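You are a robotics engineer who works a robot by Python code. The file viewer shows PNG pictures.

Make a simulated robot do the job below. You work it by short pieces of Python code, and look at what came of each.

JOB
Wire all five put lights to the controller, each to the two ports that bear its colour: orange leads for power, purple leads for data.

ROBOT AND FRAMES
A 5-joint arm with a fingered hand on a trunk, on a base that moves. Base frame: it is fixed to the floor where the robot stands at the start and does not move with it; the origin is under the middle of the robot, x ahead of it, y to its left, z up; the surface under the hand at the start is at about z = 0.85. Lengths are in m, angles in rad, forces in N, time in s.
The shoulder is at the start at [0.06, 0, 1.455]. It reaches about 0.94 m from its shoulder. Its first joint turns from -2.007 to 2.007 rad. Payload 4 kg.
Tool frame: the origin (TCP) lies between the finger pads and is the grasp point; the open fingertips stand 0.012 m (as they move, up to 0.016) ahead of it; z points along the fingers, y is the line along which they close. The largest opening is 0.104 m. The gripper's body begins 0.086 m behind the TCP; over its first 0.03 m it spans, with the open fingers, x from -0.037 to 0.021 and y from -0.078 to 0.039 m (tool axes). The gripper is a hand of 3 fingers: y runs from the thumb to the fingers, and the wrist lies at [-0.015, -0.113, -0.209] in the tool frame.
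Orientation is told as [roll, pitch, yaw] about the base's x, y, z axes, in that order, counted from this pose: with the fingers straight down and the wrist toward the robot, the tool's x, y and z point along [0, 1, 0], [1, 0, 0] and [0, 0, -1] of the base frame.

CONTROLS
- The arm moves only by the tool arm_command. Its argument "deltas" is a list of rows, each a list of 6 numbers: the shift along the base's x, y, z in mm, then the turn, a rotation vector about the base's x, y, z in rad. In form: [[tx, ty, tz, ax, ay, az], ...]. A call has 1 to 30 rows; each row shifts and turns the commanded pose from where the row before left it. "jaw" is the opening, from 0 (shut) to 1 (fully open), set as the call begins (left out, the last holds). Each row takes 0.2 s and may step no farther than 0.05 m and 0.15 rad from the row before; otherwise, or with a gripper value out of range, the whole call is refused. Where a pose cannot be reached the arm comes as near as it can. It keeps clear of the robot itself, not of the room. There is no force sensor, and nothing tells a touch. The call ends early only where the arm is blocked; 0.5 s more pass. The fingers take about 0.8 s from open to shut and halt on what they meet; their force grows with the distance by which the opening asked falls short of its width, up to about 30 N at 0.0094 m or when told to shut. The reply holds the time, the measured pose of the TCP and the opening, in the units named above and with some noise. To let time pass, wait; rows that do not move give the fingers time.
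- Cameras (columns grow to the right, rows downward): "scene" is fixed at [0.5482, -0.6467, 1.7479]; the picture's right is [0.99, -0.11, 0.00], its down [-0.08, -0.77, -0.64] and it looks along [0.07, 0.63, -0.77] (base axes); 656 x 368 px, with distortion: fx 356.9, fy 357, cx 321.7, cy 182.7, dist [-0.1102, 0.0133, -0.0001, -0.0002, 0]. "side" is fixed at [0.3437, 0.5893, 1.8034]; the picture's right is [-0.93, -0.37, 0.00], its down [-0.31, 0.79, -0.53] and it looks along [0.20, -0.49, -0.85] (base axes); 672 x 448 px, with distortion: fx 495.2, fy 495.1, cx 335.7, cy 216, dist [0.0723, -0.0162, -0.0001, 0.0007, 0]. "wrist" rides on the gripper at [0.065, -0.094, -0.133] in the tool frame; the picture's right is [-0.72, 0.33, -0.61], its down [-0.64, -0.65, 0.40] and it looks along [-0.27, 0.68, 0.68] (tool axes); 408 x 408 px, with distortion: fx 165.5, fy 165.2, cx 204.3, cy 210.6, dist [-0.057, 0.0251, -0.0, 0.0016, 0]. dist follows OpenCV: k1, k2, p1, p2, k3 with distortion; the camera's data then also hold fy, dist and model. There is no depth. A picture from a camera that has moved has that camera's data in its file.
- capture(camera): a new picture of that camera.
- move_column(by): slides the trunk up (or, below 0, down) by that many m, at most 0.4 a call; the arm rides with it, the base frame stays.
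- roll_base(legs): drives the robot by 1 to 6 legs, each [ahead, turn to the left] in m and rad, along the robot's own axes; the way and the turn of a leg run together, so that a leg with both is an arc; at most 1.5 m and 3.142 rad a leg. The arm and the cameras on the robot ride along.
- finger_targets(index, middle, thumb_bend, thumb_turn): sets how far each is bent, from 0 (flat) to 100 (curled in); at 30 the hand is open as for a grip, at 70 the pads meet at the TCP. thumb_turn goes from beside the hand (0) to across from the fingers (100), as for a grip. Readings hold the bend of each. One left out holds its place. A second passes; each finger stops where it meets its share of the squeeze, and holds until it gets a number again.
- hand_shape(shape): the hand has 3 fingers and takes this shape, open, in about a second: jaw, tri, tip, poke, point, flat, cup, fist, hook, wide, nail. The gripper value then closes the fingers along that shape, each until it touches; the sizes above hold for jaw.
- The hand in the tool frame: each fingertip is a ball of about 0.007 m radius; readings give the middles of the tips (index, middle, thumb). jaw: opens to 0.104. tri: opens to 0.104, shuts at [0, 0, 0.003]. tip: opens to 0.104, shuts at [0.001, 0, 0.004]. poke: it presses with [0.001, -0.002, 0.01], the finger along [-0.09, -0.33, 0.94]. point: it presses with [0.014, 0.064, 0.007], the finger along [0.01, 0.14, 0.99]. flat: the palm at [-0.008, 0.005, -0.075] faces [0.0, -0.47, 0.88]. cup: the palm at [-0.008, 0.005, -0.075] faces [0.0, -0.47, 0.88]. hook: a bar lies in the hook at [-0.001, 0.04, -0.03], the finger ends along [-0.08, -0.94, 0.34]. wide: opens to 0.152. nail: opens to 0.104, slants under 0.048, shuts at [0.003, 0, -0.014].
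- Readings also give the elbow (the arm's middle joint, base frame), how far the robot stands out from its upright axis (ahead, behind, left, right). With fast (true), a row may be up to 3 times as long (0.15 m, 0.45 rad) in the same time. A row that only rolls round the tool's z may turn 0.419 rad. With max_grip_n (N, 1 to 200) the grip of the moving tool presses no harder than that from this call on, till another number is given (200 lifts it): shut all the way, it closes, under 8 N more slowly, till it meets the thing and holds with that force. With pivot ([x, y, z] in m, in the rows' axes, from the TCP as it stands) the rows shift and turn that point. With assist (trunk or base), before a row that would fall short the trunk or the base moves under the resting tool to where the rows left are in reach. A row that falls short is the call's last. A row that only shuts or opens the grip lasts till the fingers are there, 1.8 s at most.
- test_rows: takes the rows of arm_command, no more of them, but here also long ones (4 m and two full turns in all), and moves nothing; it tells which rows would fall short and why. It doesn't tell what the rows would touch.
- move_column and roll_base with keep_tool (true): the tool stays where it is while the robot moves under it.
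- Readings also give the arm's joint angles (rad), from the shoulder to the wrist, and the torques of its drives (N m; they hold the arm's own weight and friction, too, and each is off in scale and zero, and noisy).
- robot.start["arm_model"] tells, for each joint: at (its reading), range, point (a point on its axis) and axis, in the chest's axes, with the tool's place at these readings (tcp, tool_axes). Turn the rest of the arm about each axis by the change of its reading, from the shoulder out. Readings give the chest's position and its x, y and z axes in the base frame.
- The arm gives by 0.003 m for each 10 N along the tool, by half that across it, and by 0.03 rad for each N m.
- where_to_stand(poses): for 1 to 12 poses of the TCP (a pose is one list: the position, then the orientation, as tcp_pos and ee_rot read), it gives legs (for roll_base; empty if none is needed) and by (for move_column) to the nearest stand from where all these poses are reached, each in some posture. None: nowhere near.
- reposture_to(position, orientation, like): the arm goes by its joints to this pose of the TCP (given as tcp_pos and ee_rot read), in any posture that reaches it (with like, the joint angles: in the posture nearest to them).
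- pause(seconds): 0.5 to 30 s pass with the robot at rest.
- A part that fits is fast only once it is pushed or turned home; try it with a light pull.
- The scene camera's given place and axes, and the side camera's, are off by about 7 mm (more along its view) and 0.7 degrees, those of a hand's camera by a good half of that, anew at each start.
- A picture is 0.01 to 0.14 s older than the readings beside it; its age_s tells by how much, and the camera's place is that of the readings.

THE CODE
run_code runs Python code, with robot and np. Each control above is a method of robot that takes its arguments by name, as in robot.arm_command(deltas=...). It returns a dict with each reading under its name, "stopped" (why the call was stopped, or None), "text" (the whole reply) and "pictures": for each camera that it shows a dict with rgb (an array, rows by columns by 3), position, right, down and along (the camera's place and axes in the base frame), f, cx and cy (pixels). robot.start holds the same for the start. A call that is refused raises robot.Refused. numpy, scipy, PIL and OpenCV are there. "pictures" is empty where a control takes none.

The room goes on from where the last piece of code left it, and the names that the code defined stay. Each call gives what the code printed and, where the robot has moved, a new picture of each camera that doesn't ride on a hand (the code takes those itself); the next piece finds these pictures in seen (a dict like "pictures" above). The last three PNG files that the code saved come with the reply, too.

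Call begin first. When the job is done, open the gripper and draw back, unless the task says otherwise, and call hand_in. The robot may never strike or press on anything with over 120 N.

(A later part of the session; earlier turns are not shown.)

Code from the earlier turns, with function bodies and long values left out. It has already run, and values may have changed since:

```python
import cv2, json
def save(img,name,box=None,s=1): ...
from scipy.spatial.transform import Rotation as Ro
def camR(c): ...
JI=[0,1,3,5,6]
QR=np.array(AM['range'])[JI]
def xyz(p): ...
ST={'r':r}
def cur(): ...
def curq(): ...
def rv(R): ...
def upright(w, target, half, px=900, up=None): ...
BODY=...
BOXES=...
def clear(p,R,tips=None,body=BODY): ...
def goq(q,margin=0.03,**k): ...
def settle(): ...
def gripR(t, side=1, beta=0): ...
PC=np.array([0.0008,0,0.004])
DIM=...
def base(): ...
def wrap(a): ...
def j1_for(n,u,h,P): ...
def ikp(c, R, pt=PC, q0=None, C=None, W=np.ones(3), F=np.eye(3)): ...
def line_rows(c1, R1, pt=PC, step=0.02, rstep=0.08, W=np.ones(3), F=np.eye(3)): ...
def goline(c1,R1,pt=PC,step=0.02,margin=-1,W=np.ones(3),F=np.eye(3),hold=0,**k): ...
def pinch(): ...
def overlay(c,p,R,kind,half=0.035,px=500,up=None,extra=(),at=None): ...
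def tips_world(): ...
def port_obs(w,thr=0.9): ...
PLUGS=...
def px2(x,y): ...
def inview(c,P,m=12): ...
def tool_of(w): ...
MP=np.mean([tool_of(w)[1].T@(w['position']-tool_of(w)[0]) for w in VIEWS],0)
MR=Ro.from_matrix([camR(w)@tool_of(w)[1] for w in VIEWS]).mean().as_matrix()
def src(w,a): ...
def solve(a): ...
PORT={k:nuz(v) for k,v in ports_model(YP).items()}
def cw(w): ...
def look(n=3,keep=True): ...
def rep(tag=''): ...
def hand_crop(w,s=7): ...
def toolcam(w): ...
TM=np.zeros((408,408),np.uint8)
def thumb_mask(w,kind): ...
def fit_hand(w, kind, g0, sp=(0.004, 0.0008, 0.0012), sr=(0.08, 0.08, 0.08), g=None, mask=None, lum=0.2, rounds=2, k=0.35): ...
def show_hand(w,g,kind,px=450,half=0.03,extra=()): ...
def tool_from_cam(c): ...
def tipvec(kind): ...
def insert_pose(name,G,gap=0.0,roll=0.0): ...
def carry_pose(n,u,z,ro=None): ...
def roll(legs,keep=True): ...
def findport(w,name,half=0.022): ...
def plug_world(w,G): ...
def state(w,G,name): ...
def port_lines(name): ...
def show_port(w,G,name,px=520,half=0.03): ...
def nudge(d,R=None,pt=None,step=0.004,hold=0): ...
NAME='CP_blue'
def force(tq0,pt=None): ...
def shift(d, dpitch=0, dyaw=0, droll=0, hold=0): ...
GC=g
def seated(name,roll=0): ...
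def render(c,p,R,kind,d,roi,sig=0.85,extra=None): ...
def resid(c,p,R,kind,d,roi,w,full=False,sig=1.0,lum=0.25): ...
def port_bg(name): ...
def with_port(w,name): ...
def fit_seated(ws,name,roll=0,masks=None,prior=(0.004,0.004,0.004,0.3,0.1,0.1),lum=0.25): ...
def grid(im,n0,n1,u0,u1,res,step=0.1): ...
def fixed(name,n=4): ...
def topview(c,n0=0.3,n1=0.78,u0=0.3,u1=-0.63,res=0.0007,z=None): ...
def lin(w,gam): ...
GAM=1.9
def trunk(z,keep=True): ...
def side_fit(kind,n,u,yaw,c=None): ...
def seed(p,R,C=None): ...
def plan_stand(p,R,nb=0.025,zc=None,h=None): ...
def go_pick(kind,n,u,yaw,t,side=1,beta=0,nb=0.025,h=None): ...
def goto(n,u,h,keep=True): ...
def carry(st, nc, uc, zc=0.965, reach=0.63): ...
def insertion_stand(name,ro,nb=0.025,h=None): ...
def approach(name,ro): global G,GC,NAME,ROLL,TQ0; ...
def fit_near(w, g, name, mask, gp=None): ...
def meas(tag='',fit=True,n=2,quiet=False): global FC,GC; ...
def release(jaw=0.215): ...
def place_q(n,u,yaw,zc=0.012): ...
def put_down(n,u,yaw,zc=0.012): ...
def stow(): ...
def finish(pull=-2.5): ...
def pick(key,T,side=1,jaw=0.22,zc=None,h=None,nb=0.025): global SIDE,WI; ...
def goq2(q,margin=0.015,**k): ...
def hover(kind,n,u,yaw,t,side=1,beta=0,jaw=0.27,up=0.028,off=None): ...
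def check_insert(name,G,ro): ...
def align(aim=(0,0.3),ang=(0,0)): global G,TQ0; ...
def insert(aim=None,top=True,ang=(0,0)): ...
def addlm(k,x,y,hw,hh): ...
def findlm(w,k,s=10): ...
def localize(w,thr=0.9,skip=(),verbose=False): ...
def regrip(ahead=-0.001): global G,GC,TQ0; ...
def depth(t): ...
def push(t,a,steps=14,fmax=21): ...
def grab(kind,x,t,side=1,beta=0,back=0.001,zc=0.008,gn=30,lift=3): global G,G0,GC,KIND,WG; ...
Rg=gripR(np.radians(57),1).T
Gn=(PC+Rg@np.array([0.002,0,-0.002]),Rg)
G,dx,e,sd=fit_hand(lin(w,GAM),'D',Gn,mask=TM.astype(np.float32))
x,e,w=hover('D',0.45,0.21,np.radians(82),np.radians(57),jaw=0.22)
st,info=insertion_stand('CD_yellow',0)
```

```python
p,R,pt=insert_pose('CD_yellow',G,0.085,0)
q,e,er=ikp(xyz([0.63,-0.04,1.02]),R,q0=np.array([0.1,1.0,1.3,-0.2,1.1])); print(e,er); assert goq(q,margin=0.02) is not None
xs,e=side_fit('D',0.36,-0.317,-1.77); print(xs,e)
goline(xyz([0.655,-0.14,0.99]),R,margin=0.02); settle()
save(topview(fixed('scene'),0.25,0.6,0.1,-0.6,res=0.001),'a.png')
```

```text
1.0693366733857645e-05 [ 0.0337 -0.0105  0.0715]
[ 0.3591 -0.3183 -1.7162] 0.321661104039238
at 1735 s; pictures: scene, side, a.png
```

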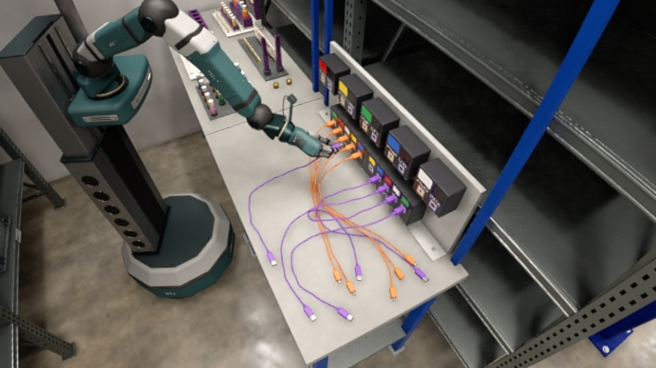

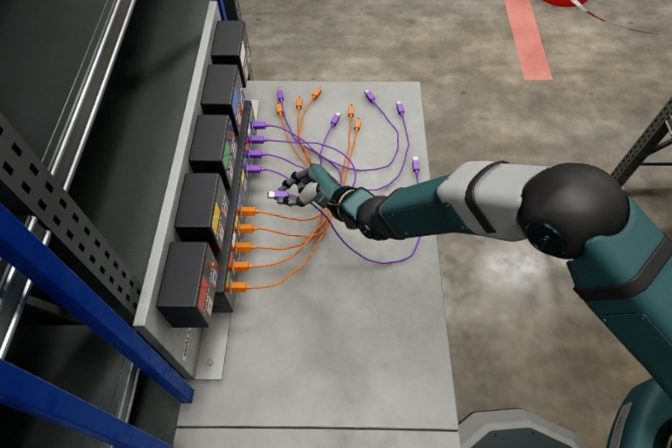

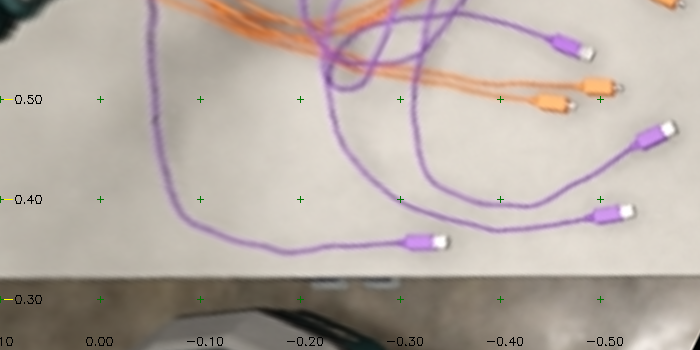

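```python
approach('CD_yellow',0); w,t,a=meas(); check_insert(NAME,GC,0)
print(insert(aim=(-0.6,-0.4),ang=(-0.9,-1.2)))
```

```text
tip [-22.4, 0.9, 1.8] ang [-2.7, 5.7, -0.0] F [-3.9, 3.4, 2.6] fit [0.0, 0.2, -0.2, 0.4, -5.8, -1.9] 0.43 np 16 0.19
final q [ 0.3317  1.4126  0.7785 -0.092   1.1187] err 0.0 [ 0.2 -0.2  0.8] clear (np.float64(0.0447), 'ctrl', 5) cam n [ 0.6692 -0.1132  1.0676]
8mm tip [-10.0, -0.8, 0.5] ang [-0.8, -0.3, 0.2] F [-2.4, 2.4, 2.5] fit [-0.1, -0.0, 0.0, 0.0, -0.5, -0.9] 0.34 np 15 0.21
4mm tip [-5.5, -0.8, -1.6] ang [0.0, -2.0, -0.1] F [-4.4, 3.0, 3.6] fit [-0.6, 0.0, -0.1, -0.4, 1.2, -0.2] 0.33 np 14 0.2
adj tip [-4.1, -0.2, -0.7] ang [0.6, -1.6, 0.0] F [-4.2, 2.8, 3.1] fit [-0.6, 0.0, -0.1, -0.3, 0.8, 0.3] 0.33 np 14 0.22
clear (np.float64(0.0626), 'ctrl', 5)
push tip [-2.2, 0.2, -0.8] ang [1.2, -1.9, -0.2] F [2.8, -2.4, -2.3] fit [-0.1, -0.0, -0.0, -0.3, 0.3, 0.5] 0.29 np 13 0.19
push tip [-1.9, 1.3, -1.9] ang [3.2, -4.4, -1.0] F [-0.6, 3.5, 2.3] fit [-1.0, 0.0, -0.1, -1.3, 2.9, 2.5] 0.38 np 11 0.2
push tip [-1.9, 1.2, -2.1] ang [3.9, -5.8, -0.2] F [7.0, 1.5, -0.0] fit [-1.7, 0.1, -0.1, -0.6, 4.3, 3.2] 0.34 np 13 0.19
push tip [-2.0, 1.2, -2.1] ang [3.3, -6.7, -0.5] F [10.1, 2.7, 0.2] fit [-1.7, 0.0, -0.1, -0.9, 5.1, 2.5] 0.35 np 13 0.18
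face (np.float64(0.058), 'ctrl', 5)
False
at 1748 s; pictures: scene, side, a.png
```

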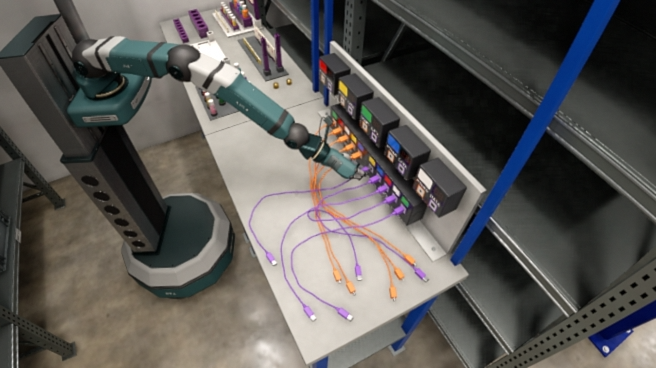

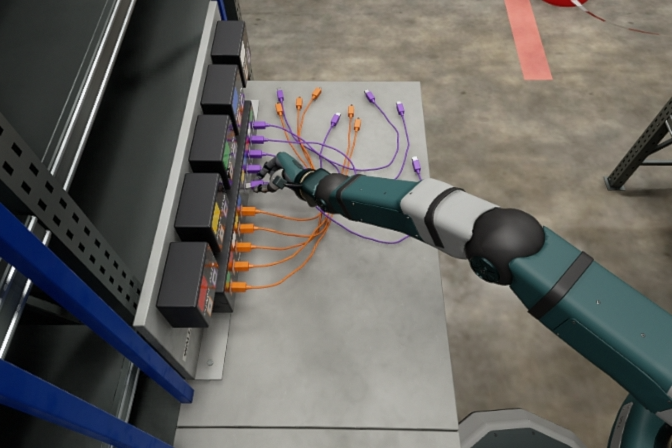

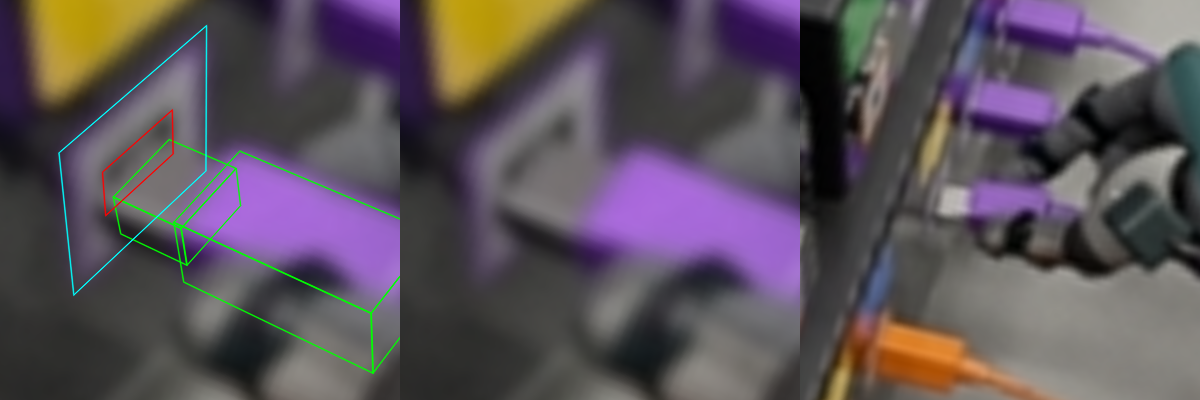

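```python
shift([-12,0,0]); w,t,a=meas('back'); settle(); TQ0=np.array(ST['r']['joint torques'])[JI]
w,t,a=align(aim=(-1.1,0.1),ang=(-1.5,-0.5))
out=[show_port(w,GC,NAME,400,0.025)]
for i in range(3):
    shift([1.2,0.5*(-1.1-t[1]),0.5*(0.1-t[2])]); w,t,a=meas('creep')
out.append(show_port(w,GC,NAME,400,0.025)); out.append(upright(fixed('side',3),pinch(),0.05,400)); save(np.hstack(out),'a.png')
```

```text
back tip [-6.8, -0.3, 0.2] ang [-2.0, 1.4, 0.9] F [1.5, -0.8, -0.9] fit [1.0, -0.2, 0.1, 0.9, -3.1, -2.5] 0.37 np 14 0.19
8mm tip [-10.0, -1.0, -0.1] ang [-0.1, -1.3, -0.4] F [0.7, -0.4, -0.1] fit [-0.3, 0.0, -0.1, -0.3, 1.0, 0.8] 0.41 np 9 0.19
4mm tip [-4.8, -1.0, -1.4] ang [0.5, -4.3, -0.8] F [0.4, -0.7, 0.0] fit [-0.7, 0.1, -0.2, -0.9, 4.0, 1.2] 0.32 np 13 0.21
adj tip [-4.0, -1.6, -0.6] ang [0.5, -4.3, -0.8] F [-3.1, 2.6, 2.7] fit [-0.7, 0.1, -0.2, -0.9, 4.0, 1.2] 0.33 np 14 0.2
adj tip [-3.4, -0.3, 0.5] ang [2.1, -4.0, -1.0] F [-1.0, 0.8, 1.1] fit [-0.5, -0.1, 0.0, -1.2, 3.7, 2.8] 0.35 np 14 0.2
adj tip [-2.5, -0.7, 0.4] ang [2.1, -4.0, -0.9] F [-1.7, 1.9, 1.6] fit [-0.5, -0.1, 0.0, -1.1, 3.8, 2.8] 0.34 np 10 0.18
clear (np.float64(0.0614), 'ctrl', 5)
creep tip [-1.2, -1.5, 0.4] ang [2.1, -3.0, -1.2] F [0.1, 0.1, -0.1] fit [0.4, -0.2, 0.1, -0.3, -1.1, -0.0] 0.26 np 13 0.2
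creep tip [-0.6, -0.9, -0.4] ang [2.6, -6.4, -0.9] F [-1.0, 1.9, 1.9] fit [0.1, -0.2, 0.1, -0.0, 2.4, 0.5] 0.26 np 13 0.21
creep tip [-0.1, -1.1, -0.3] ang [1.8, -8.1, -0.5] F [0.2, 1.8, 1.9] fit [-0.3, -0.1, 0.1, 0.4, 4.1, -0.3] 0.31 np 11 0.22
at 1760 s; pictures: scene, side, a.png
```

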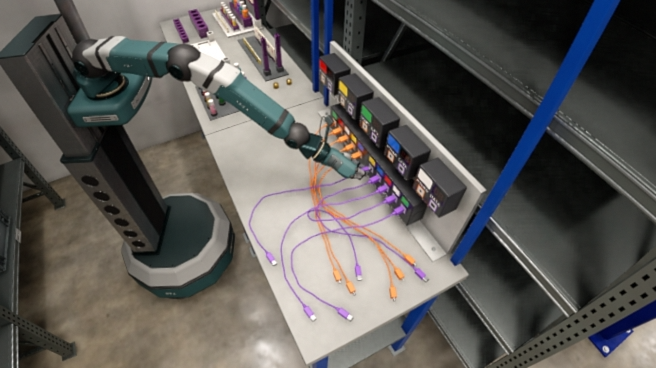

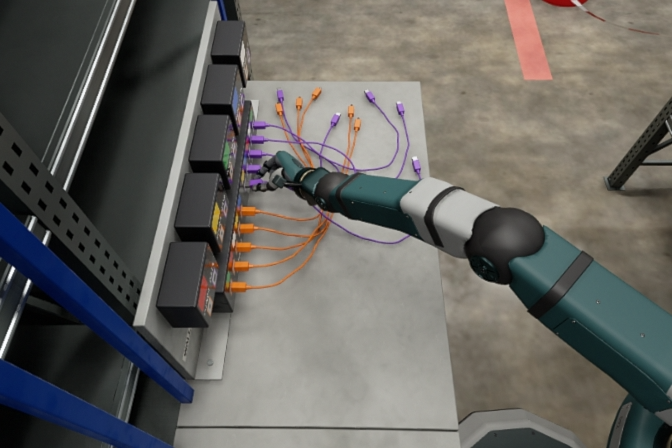

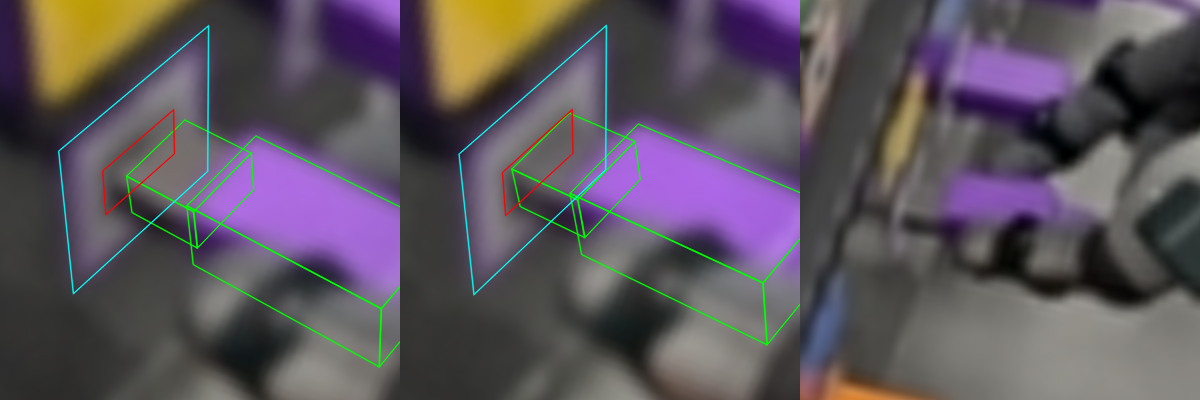

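```python
for i in range(4):
    shift([0.8,float(np.clip(0.25*(a[0]+1),-1,1)),float(np.clip(0.25*(a[1]+2),-1.2,1.2))]); w,t,a=meas('level')
save(np.hstack([show_port(w,GC,NAME,400,0.025),upright(w,xyz(PORT[NAME]-[0.01,0,0]),0.025,400),upright(fixed('side',3),pinch(),0.05,400)]),'a.png')
```

```text
level tip [0.6, -1.5, -0.7] ang [1.6, -6.2, -1.0] F [4.1, -0.9, -1.2] fit [-0.4, -0.6, 0.3, -0.0, 2.2, -0.6] 0.32 np 13 0.18
level tip [0.7, -1.9, -1.0] ang [0.7, -6.0, -0.6] F [2.9, 3.7, 0.9] fit [-0.6, -0.6, 0.4, 0.4, 2.0, -1.5] 0.33 np 12 0.16
level tip [1.7, -1.7, -0.9] ang [0.4, -2.9, -0.4] F [5.8, 1.8, -1.6] fit [-0.5, -0.6, 0.4, 0.5, -0.9, -1.9] 0.31 np 13 0.2
level tip [1.7, -1.6, -1.0] ang [0.1, -2.9, -0.6] F [4.3, 2.3, -1.3] fit [-0.5, -0.6, 0.4, 0.4, -0.9, -2.1] 0.32 np 13 0.2
at 1765 s; pictures: scene, side, a.png
```

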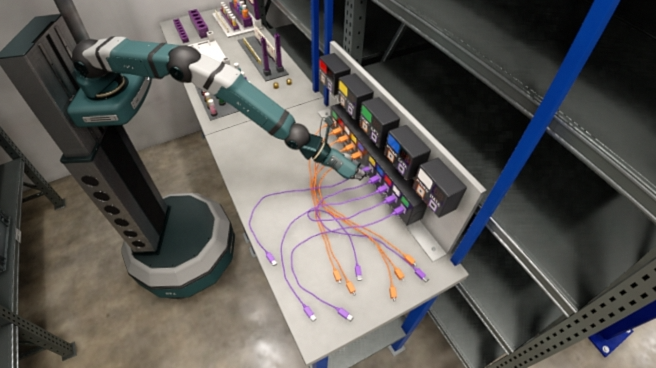

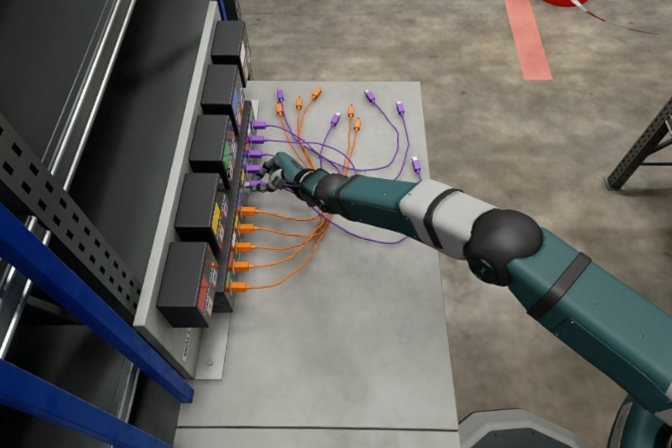

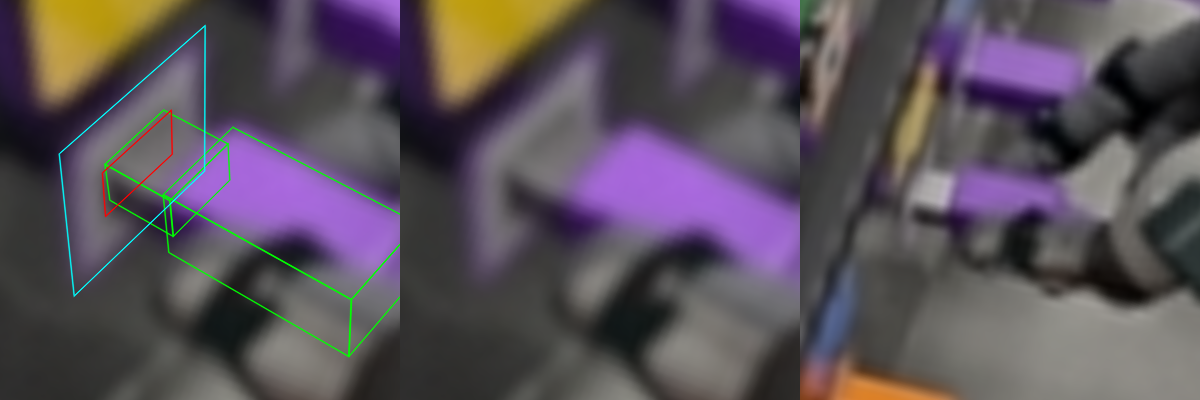

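```python
def complete(t,a,top=True):
    st_,w,t,a=push(t,a); print(st_,clear(*cur(),tips=[]))
    im=show_port(w,GC,NAME,400,0.025)
    if st_=='in' and finish():
        im2=release(); stow(); save(np.hstack([im,cv2.resize(im2,(400,400))]),'a.png')
        if top: save(topview(fixed('side'),res=0.0009),'b.png')
        return True
    save(np.hstack([im,upright(w,xyz(PORT[NAME]-[0.01,0,0]),0.025,400),upright(fixed('side',2),pinch(),0.07,400)]),'a.png'); return False
print(complete(t,a))
```

```text
push tip [4.0, -1.2, -0.7] ang [-0.1, -1.8, -0.4] F [4.6, 2.5, -1.9] fit [-0.5, -0.7, 0.4, 0.7, -1.9, -2.5] 0.29 np 11 0.2
push tip [4.7, -1.7, -0.8] ang [1.0, -4.4, -0.9] F [7.8, 2.1, -2.0] fit [-1.0, -0.5, 0.3, 0.1, 0.6, -1.4] 0.27 np 8 0.17
push tip [5.0, -1.8, -1.1] ang [1.4, -4.5, -1.2] F [7.1, 5.0, 0.2] fit [-1.5, -0.4, 0.2, -0.4, 0.6, -1.0] 0.27 np 9 0.16
push tip [5.3, -1.8, -1.2] ang [1.4, -5.3, -1.1] F [10.4, 3.7, 0.1] fit [-1.8, -0.3, 0.2, -0.3, 1.5, -1.0] 0.26 np 12 0.19
push tip [5.7, -1.7, -1.0] ang [1.8, -4.8, -0.9] F [12.7, 5.8, 2.0] fit [-2.3, -0.1, -0.1, -0.2, 1.0, -0.6] 0.28 np 12 0.18
push tip [5.7, -1.6, -1.1] ang [2.0, -4.4, -0.7] F [20.4, 0.8, -2.1] fit [-2.8, -0.0, -0.1, -0.1, 0.5, -0.5] 0.29 np 12 0.16
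push tip [5.8, -1.3, -0.7] ang [2.2, -3.8, -0.7] F [23.6, -0.6, -2.0] fit [-4.0, 0.3, -0.4, -0.1, -0.1, -0.3] 0.28 np 10 0.18
stuck (np.float64(0.0491), 'ctrl', 5)
False
at 1771 s; pictures: scene, side, a.png
```

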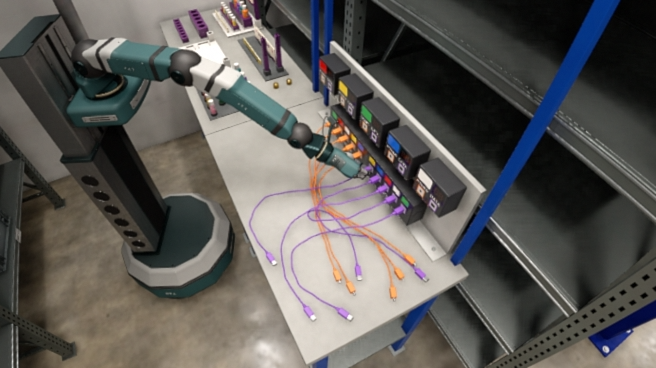

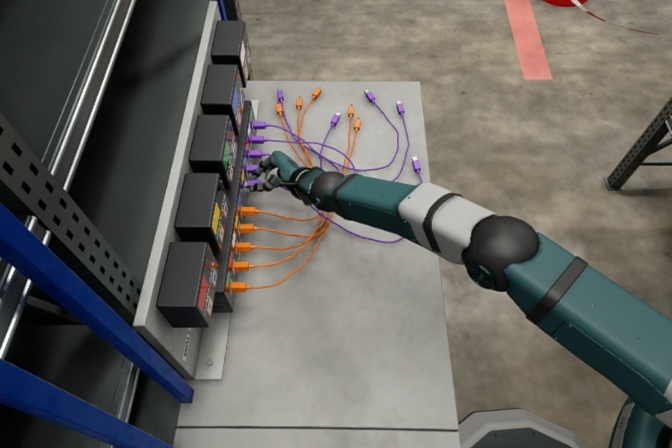

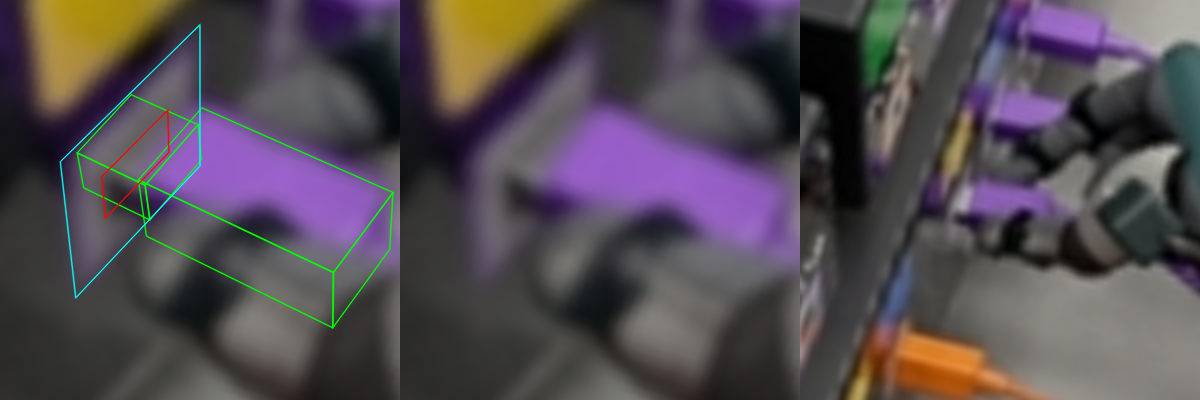

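```python
def unjam():
    global G
    for i in range(9):
        shift([-3,0,0]); w,t,a=meas('unload',quiet=True)
        if FC[0]<3: break
    w,t,a=regrip(ahead=-0.002)
    for i in range(8):
        shift([-2,0,0]); w,t,a=meas('out')
        if t[0]<2.5 or FC[0]<-18: break
    G=GC
    return w,t,a
w,t,a=unjam()
if t[0]<0.5:
    shift([-10,0,0]); settle(); TQ0=np.array(ST['r']['joint torques'])[JI]; w,t,a=align(aim=(-0.8,-0.5),ang=(-1.8,-1.7))
print(complete(t,a))
```

```text
regrip shift [-1.8  1.7 -3. ]
left [-0.4 -0.2  0.1]
regripped tip [5.4, -0.9, -1.1] ang [0.2, -2.8, 0.1] F [-0.4, 0.2, -0.6] fit [-0.2, -0.4, 0.3, 0.1, 2.9, 0.3] 0.30 np 12 0.19
out tip [5.3, -1.0, -1.1] ang [-0.8, -2.0, 0.3] F [-0.9, -2.7, -3.1] fit [0.4, -0.6, 0.4, 0.4, 2.0, -0.8] 0.34 np 10 0.2
out tip [2.6, -1.1, -1.0] ang [-0.4, -2.0, 0.4] F [-3.4, 0.1, -0.1] fit [0.5, -0.6, 0.3, 0.4, 1.7, -0.3] 0.36 np 14 0.21
out tip [-0.9, -0.8, -1.0] ang [0.1, -2.1, -0.3] F [-1.5, 1.7, 0.9] fit [-0.2, -0.5, 0.3, -0.3, 1.8, 0.4] 0.34 np 14 0.2
8mm tip [-9.0, -1.5, -0.6] ang [-0.5, -0.9, -0.1] F [-1.4, 1.6, 1.2] fit [0.0, -0.0, -0.0, -0.4, -0.4, 0.2] 0.38 np 14 0.22
4mm tip [-4.8, -0.6, 0.1] ang [-0.2, -0.8, 0.1] F [-0.4, 0.8, 0.9] fit [-0.1, -0.0, -0.0, -0.3, -0.5, 0.3] 0.36 np 13 0.18
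adj tip [-4.0, -1.1, -1.1] ang [-0.5, -1.1, 0.0] F [1.4, -0.4, -0.4] fit [-0.1, 0.0, 0.0, -0.4, -0.1, -0.0] 0.37 np 13 0.18
adj tip [-3.4, -0.5, 0.1] ang [-0.3, -1.1, -0.0] F [0.4, -0.7, 0.0] fit [-0.1, -0.0, -0.0, -0.5, -0.1, 0.2] 0.38 np 13 0.19
adj tip [-2.7, -1.0, -0.5] ang [0.1, -1.0, 0.4] F [-3.4, 3.4, 2.6] fit [-0.3, -0.2, 0.0, -0.1, -0.2, 0.5] 0.36 np 10 0.2
clear (np.float64(0.0632), 'ctrl', 7)
push tip [-0.8, -1.1, -1.0] ang [0.4, -1.9, 0.6] F [3.2, -1.1, -0.9] fit [-0.1, -0.0, 0.0, 0.1, 0.9, 0.2] 0.35 np 10 0.2
push tip [0.1, -1.3, -1.3] ang [0.0, -2.7, 0.3] F [1.9, 1.8, 0.8] fit [-0.4, -0.1, -0.0, -0.1, 1.8, -0.2] 0.37 np 7 0.22
push tip [1.1, -1.0, -1.0] ang [0.1, -3.3, 0.7] F [4.4, 1.4, 0.7] fit [-0.4, -0.1, -0.1, 0.2, 2.4, -0.3] 0.35 np 12 0.21
push tip [3.1, -1.1, -1.2] ang [0.2, -2.3, 0.6] F [4.1, 1.0, 0.0] fit [-0.5, -0.0, -0.0, 0.1, 1.5, -0.2] 0.32 np 13 0.19
push tip [4.1, -1.0, -1.1] ang [0.3, -2.2, 0.7] F [7.8, 1.9, -0.2] fit [-0.8, -0.1, 0.0, 0.2, 1.2, -0.3] 0.33 np 13 0.18
push tip [4.3, -1.3, -1.3] ang [-0.2, -2.4, 0.5] F [9.8, 2.0, -0.9] fit [-1.0, -0.0, 0.0, 0.0, 1.4, -0.8] 0.32 np 12 0.18
push tip [5.4, -1.5, -1.7] ang [1.0, -3.6, 0.1] F [11.6, 2.4, 0.8] fit [-1.5, 0.1, -0.1, -0.5, 2.6, 0.5] 0.32 np 8 0.16
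push tip [5.9, -1.5, -1.7] ang [1.2, -2.8, 0.1] F [13.3, 4.0, 0.9] fit [-1.7, 0.1, -0.1, -0.6, 1.8, 0.6] 0.32 np 10 0.19
push tip [6.0, -1.4, -1.5] ang [1.0, -3.0, 0.4] F [16.2, 2.1, -0.3] fit [-2.4, 0.2, -0.2, -0.4, 1.9, 0.3] 0.30 np 12 0.2
push tip [6.0, -1.4, -1.5] ang [1.1, -3.4, 0.6] F [20.0, 0.7, -0.4] fit [-3.0, 0.3, -0.3, -0.2, 2.2, 0.4] 0.30 np 11 0.19
push tip [6.0, -1.3, -1.1] ang [1.0, -2.9, 0.6] F [22.2, 1.0, -0.2] fit [-4.1, 0.4, -0.4, -0.3, 1.7, 0.2] 0.33 np 11 0.2
stuck (np.float64(0.0499), 'ctrl', 5)
False
at 1803 s; pictures: scene, side, a.png
```

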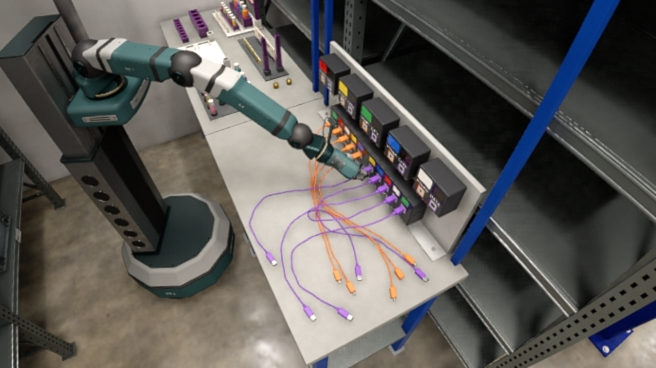

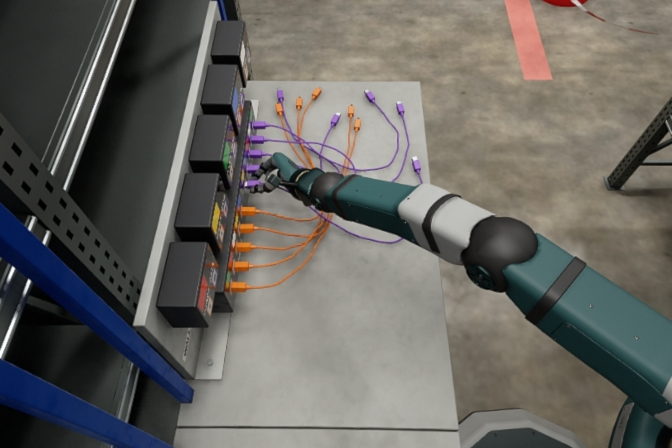

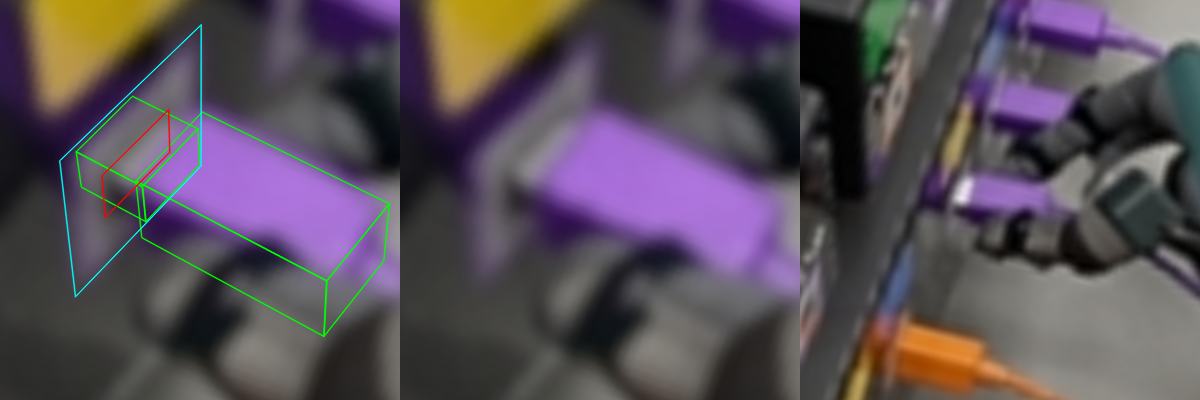

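```python
import inspect, dis
names=['cur','curq','pinch','base','meas','shift','align','push','finish','release','insert','complete','regrip','unjam','approach','insertion_stand','check_insert','pick','grab','hover','go_pick','put_down','place_q','carry','carry_pose','goto','roll','trunk','goq','goq2','goline','send','stow','look','localize','side_fit','fit_table','fit_hand','fit_seated','topview','fixed','save','gripR','plugframe','pick_pose','ikp','ik_pos','ik_look','seed','clear','show_hand','show_port','upright','overlay','settle']
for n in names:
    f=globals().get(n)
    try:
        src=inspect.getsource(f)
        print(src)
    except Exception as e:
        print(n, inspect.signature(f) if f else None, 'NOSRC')
```

```text
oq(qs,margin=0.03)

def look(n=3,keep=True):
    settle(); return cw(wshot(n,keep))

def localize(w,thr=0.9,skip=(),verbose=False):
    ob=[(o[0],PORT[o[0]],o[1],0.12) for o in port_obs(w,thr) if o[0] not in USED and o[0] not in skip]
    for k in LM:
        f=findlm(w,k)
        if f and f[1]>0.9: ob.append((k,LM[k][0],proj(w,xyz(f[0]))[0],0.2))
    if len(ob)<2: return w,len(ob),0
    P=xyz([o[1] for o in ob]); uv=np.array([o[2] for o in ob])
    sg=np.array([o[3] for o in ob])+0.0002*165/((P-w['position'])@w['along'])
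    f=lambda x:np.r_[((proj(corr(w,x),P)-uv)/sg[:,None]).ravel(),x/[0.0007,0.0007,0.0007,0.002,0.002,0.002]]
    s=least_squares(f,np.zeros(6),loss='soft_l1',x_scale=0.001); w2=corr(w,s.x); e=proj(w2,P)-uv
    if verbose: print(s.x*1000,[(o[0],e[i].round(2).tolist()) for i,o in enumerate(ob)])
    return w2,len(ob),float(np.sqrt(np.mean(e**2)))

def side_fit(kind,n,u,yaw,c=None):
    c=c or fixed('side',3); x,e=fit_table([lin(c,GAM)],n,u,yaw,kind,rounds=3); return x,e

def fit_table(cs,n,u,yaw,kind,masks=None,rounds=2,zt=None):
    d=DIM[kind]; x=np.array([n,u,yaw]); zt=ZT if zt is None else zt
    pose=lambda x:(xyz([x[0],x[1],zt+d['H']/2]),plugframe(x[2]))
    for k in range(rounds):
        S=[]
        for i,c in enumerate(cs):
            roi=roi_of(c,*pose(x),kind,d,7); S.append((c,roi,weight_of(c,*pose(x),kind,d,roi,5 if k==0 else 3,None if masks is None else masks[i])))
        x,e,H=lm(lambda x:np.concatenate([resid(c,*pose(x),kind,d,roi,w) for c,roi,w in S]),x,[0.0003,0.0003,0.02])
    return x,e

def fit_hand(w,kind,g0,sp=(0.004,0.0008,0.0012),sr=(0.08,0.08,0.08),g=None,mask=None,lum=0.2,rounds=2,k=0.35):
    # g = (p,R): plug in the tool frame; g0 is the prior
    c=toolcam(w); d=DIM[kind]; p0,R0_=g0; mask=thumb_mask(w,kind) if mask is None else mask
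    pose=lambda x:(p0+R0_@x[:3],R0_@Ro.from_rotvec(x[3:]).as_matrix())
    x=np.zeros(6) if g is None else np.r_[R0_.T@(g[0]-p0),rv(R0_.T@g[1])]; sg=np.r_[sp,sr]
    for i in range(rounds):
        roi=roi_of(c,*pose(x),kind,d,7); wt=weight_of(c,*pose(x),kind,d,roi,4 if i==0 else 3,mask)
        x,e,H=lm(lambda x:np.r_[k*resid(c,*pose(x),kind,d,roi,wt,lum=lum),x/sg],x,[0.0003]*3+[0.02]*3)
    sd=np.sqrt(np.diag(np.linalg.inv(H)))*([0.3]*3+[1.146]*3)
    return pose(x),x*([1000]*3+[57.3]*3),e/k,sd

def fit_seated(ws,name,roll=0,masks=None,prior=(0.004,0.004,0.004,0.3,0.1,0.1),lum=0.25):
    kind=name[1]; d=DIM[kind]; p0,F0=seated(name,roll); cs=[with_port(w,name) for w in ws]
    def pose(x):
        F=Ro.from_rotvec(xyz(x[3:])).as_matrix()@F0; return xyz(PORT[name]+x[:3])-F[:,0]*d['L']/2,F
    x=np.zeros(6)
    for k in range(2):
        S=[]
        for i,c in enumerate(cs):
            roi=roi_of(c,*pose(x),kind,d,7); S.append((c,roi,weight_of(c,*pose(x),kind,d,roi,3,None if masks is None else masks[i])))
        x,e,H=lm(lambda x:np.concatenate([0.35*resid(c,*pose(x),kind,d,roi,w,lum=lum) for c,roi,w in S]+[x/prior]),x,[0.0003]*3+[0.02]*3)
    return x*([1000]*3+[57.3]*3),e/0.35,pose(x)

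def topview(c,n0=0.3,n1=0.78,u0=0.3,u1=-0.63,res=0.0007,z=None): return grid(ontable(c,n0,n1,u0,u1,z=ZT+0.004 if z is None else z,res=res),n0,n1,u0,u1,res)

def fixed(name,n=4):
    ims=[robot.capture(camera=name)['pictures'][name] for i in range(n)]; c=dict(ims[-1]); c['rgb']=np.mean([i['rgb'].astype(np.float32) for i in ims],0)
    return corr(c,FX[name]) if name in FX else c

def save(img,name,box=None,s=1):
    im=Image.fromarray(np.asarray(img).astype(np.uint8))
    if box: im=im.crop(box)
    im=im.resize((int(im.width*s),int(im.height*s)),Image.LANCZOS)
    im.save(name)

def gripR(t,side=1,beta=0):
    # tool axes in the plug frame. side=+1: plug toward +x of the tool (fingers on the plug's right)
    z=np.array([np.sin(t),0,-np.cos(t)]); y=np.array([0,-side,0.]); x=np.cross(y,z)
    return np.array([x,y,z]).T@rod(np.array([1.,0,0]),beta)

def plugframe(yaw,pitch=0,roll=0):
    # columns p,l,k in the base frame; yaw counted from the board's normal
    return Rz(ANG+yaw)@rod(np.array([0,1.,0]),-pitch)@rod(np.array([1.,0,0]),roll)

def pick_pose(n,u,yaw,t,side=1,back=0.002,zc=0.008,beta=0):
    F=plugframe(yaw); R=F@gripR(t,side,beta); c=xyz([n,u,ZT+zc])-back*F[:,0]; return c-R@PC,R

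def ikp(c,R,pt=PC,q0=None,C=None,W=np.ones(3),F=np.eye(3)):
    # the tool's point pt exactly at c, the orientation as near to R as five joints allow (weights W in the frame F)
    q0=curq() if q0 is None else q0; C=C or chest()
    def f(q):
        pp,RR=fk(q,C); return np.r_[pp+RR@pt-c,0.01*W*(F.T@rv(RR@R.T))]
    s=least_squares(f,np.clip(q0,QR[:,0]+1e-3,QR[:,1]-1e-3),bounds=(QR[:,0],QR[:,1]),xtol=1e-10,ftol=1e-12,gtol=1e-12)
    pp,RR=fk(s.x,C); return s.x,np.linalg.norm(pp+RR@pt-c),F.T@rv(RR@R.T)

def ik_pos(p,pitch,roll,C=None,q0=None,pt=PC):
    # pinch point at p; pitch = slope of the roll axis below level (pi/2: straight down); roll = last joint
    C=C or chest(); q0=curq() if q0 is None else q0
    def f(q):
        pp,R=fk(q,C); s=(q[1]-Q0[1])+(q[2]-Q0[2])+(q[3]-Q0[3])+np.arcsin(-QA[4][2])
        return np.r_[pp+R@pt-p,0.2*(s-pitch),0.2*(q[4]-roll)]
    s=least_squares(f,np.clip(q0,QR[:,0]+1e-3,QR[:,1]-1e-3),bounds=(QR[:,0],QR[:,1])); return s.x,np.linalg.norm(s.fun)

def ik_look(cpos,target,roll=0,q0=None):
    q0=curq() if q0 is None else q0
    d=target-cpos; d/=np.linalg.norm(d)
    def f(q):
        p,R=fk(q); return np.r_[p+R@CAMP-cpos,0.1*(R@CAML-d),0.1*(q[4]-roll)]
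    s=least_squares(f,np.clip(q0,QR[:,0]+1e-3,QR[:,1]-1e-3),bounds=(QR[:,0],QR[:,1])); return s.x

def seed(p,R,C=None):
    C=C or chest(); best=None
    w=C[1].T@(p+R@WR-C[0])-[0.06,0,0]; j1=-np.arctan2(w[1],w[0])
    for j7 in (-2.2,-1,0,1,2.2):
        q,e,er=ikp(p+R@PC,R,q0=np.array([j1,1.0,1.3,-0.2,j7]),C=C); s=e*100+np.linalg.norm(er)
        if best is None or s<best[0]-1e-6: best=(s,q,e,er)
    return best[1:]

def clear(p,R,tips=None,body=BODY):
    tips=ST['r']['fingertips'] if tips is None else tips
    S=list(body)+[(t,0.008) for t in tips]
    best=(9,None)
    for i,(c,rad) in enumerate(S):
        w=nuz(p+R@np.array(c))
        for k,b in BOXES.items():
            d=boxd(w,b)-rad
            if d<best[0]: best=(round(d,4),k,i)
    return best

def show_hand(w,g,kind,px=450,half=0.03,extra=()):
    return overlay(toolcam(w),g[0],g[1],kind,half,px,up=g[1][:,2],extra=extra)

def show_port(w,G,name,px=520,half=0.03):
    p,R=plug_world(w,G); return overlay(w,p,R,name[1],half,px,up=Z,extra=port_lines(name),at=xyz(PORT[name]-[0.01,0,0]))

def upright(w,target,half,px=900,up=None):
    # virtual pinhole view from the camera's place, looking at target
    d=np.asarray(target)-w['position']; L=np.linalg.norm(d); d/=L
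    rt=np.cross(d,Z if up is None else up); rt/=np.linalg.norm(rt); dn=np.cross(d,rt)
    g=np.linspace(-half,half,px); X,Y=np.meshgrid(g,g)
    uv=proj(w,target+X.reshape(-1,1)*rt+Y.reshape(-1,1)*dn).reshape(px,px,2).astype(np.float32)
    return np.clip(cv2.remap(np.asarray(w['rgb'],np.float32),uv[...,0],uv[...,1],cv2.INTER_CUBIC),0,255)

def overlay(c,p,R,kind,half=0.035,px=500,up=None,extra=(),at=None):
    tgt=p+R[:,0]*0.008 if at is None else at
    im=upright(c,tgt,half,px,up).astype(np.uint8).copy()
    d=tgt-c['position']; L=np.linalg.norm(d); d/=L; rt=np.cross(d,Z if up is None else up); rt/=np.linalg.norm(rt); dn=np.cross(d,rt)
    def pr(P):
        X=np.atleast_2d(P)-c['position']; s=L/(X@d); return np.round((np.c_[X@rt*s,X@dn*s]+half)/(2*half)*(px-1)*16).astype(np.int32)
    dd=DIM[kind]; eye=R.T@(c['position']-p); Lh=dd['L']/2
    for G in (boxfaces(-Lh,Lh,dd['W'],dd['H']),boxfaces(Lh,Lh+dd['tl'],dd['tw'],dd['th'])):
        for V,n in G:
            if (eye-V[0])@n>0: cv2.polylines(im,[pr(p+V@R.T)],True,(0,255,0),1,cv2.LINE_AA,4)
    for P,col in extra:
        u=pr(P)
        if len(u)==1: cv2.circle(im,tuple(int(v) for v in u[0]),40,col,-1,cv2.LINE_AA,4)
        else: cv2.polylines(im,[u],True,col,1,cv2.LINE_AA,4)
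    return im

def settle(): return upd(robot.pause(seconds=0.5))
at 1803 s; pictures: none, as the robot has not moved
```

```python
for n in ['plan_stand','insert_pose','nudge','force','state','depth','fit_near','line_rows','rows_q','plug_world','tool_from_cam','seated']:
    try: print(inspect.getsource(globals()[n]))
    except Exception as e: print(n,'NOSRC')
print(DIM, PC, BOXES, BODY, QR, JI)
w,t,a=meas('now')
print(curq(),base())
save(np.hstack([show_port(w,GC,NAME,500,0.03),upright(w,xyz(PORT[NAME]-[0.01,0,0]),0.05,500),upright(fixed('side',3),pinch(),0.09,500)]),'a.png')
save(w['rgb'],'b.png',s=2.5)
```

```text
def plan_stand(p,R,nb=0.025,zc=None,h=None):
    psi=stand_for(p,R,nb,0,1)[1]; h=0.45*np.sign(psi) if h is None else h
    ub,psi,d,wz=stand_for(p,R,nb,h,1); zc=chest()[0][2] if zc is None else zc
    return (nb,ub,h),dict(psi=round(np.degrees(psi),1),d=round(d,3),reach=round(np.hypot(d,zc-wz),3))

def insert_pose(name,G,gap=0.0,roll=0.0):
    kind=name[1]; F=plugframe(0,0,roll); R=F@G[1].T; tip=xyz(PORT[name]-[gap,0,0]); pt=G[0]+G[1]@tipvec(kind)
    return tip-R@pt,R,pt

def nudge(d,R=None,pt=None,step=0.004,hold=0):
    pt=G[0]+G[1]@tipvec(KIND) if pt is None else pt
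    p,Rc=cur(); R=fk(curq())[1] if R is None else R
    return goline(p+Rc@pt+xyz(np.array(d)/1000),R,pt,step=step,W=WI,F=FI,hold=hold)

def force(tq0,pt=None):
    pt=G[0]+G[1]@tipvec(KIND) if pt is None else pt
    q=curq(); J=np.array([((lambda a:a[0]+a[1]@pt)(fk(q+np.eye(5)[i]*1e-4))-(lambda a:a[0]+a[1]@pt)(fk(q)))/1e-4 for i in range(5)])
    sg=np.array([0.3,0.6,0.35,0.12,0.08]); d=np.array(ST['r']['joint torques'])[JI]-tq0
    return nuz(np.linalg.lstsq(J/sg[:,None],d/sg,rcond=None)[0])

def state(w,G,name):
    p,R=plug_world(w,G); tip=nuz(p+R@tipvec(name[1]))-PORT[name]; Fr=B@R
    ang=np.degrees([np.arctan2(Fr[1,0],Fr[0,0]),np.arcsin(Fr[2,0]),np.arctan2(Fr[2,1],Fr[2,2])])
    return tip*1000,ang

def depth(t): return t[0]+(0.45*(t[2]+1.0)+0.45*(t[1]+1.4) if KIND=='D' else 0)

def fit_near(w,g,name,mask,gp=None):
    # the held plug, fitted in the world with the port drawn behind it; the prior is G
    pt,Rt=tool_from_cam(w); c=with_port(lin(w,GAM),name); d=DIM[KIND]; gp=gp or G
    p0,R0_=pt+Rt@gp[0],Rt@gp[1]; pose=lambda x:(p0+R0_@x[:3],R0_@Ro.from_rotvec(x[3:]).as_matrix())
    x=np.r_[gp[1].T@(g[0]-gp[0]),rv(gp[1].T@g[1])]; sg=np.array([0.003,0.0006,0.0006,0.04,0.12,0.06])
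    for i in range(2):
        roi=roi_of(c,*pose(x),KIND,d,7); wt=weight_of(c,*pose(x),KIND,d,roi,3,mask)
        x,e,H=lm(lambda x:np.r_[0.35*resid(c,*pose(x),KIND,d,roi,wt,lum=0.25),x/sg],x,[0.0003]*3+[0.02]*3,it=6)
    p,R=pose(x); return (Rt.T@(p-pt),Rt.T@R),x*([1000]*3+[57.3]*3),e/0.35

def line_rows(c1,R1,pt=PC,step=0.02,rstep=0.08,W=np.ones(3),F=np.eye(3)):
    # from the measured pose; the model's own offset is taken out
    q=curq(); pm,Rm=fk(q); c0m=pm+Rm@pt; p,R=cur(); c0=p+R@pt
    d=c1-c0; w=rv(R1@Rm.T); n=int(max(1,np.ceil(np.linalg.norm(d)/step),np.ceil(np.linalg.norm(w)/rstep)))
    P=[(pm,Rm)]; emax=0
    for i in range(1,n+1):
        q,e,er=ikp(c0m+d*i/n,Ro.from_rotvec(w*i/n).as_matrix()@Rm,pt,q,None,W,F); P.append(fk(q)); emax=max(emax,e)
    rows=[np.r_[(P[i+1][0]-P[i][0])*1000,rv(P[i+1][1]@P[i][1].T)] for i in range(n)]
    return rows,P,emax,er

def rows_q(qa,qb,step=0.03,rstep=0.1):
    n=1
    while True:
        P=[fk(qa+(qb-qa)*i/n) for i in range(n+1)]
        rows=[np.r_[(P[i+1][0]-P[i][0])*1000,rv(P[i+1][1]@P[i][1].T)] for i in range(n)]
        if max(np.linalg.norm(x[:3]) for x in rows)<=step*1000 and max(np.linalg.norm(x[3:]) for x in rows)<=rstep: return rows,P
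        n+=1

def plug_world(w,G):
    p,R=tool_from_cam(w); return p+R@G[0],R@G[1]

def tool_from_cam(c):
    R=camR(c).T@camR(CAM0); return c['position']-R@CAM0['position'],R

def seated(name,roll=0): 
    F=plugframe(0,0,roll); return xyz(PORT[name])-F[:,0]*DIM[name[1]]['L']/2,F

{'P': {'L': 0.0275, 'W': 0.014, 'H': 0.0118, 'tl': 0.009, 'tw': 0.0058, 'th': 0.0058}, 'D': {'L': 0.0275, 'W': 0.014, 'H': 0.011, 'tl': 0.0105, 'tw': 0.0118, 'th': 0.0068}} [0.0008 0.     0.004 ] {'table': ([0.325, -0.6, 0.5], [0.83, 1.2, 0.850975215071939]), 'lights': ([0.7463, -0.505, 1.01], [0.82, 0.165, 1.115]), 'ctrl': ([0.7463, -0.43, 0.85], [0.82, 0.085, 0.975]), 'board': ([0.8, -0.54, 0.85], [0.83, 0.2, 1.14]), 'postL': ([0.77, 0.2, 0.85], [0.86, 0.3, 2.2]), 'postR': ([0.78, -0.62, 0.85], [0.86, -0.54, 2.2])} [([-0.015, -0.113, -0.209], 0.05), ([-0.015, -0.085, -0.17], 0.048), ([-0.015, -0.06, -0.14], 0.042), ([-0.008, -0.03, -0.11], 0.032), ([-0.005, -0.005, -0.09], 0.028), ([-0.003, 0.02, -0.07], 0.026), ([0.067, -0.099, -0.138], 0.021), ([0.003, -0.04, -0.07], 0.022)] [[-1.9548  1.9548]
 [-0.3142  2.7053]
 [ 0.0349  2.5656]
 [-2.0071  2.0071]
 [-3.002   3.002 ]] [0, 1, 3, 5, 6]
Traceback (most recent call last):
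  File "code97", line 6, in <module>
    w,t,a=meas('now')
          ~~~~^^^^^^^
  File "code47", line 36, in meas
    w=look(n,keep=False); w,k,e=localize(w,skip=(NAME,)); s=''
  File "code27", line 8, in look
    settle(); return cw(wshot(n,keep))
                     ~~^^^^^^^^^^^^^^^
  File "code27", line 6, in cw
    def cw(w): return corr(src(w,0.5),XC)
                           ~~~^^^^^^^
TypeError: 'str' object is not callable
at 1804 s; pictures: scene, side
```

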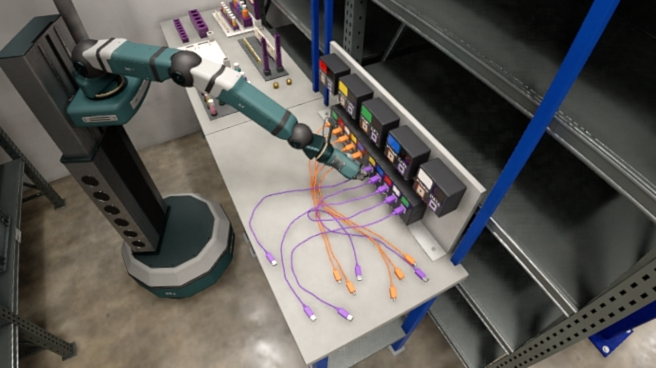

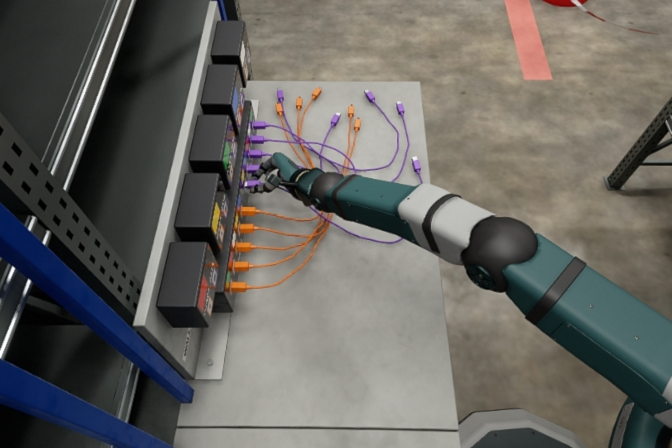

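```python
def src(w,a):
    p,R=tool_of(w); w2=dict(w); w2['position']=(1-a)*w['position']+a*(p+R@MP)
    Rc=camR(w); R2=Ro.from_rotvec(a*rv(MR@R.T@Rc.T)).as_matrix()@Rc; w2['right'],w2['down'],w2['along']=R2; return w2
w,t,a=meas('now')
print(curq(),base())
save(np.hstack([show_port(w,GC,NAME,500,0.03),upright(w,xyz(PORT[NAME]-[0.01,0,0]),0.05,500),upright(fixed('side',3),pinch(),0.09,500)]),'a.png')
save(w['rgb'],'b.png',s=2.5)
```

```text
now tip [6.1, -1.3, -1.0] ang [1.1, -2.7, 0.6] F [23.3, 0.2, -1.2] fit [-4.1, 0.4, -0.4, -0.3, 1.6, 0.3] 0.33 np 11 0.19
[ 0.335  1.426  0.747 -0.038  1.133] (np.float64(0.0231361212199135), np.float64(0.3695325288724898), np.float64(-0.41995630483014335))
at 1804 s; pictures: scene, side, a.png, b.png
```

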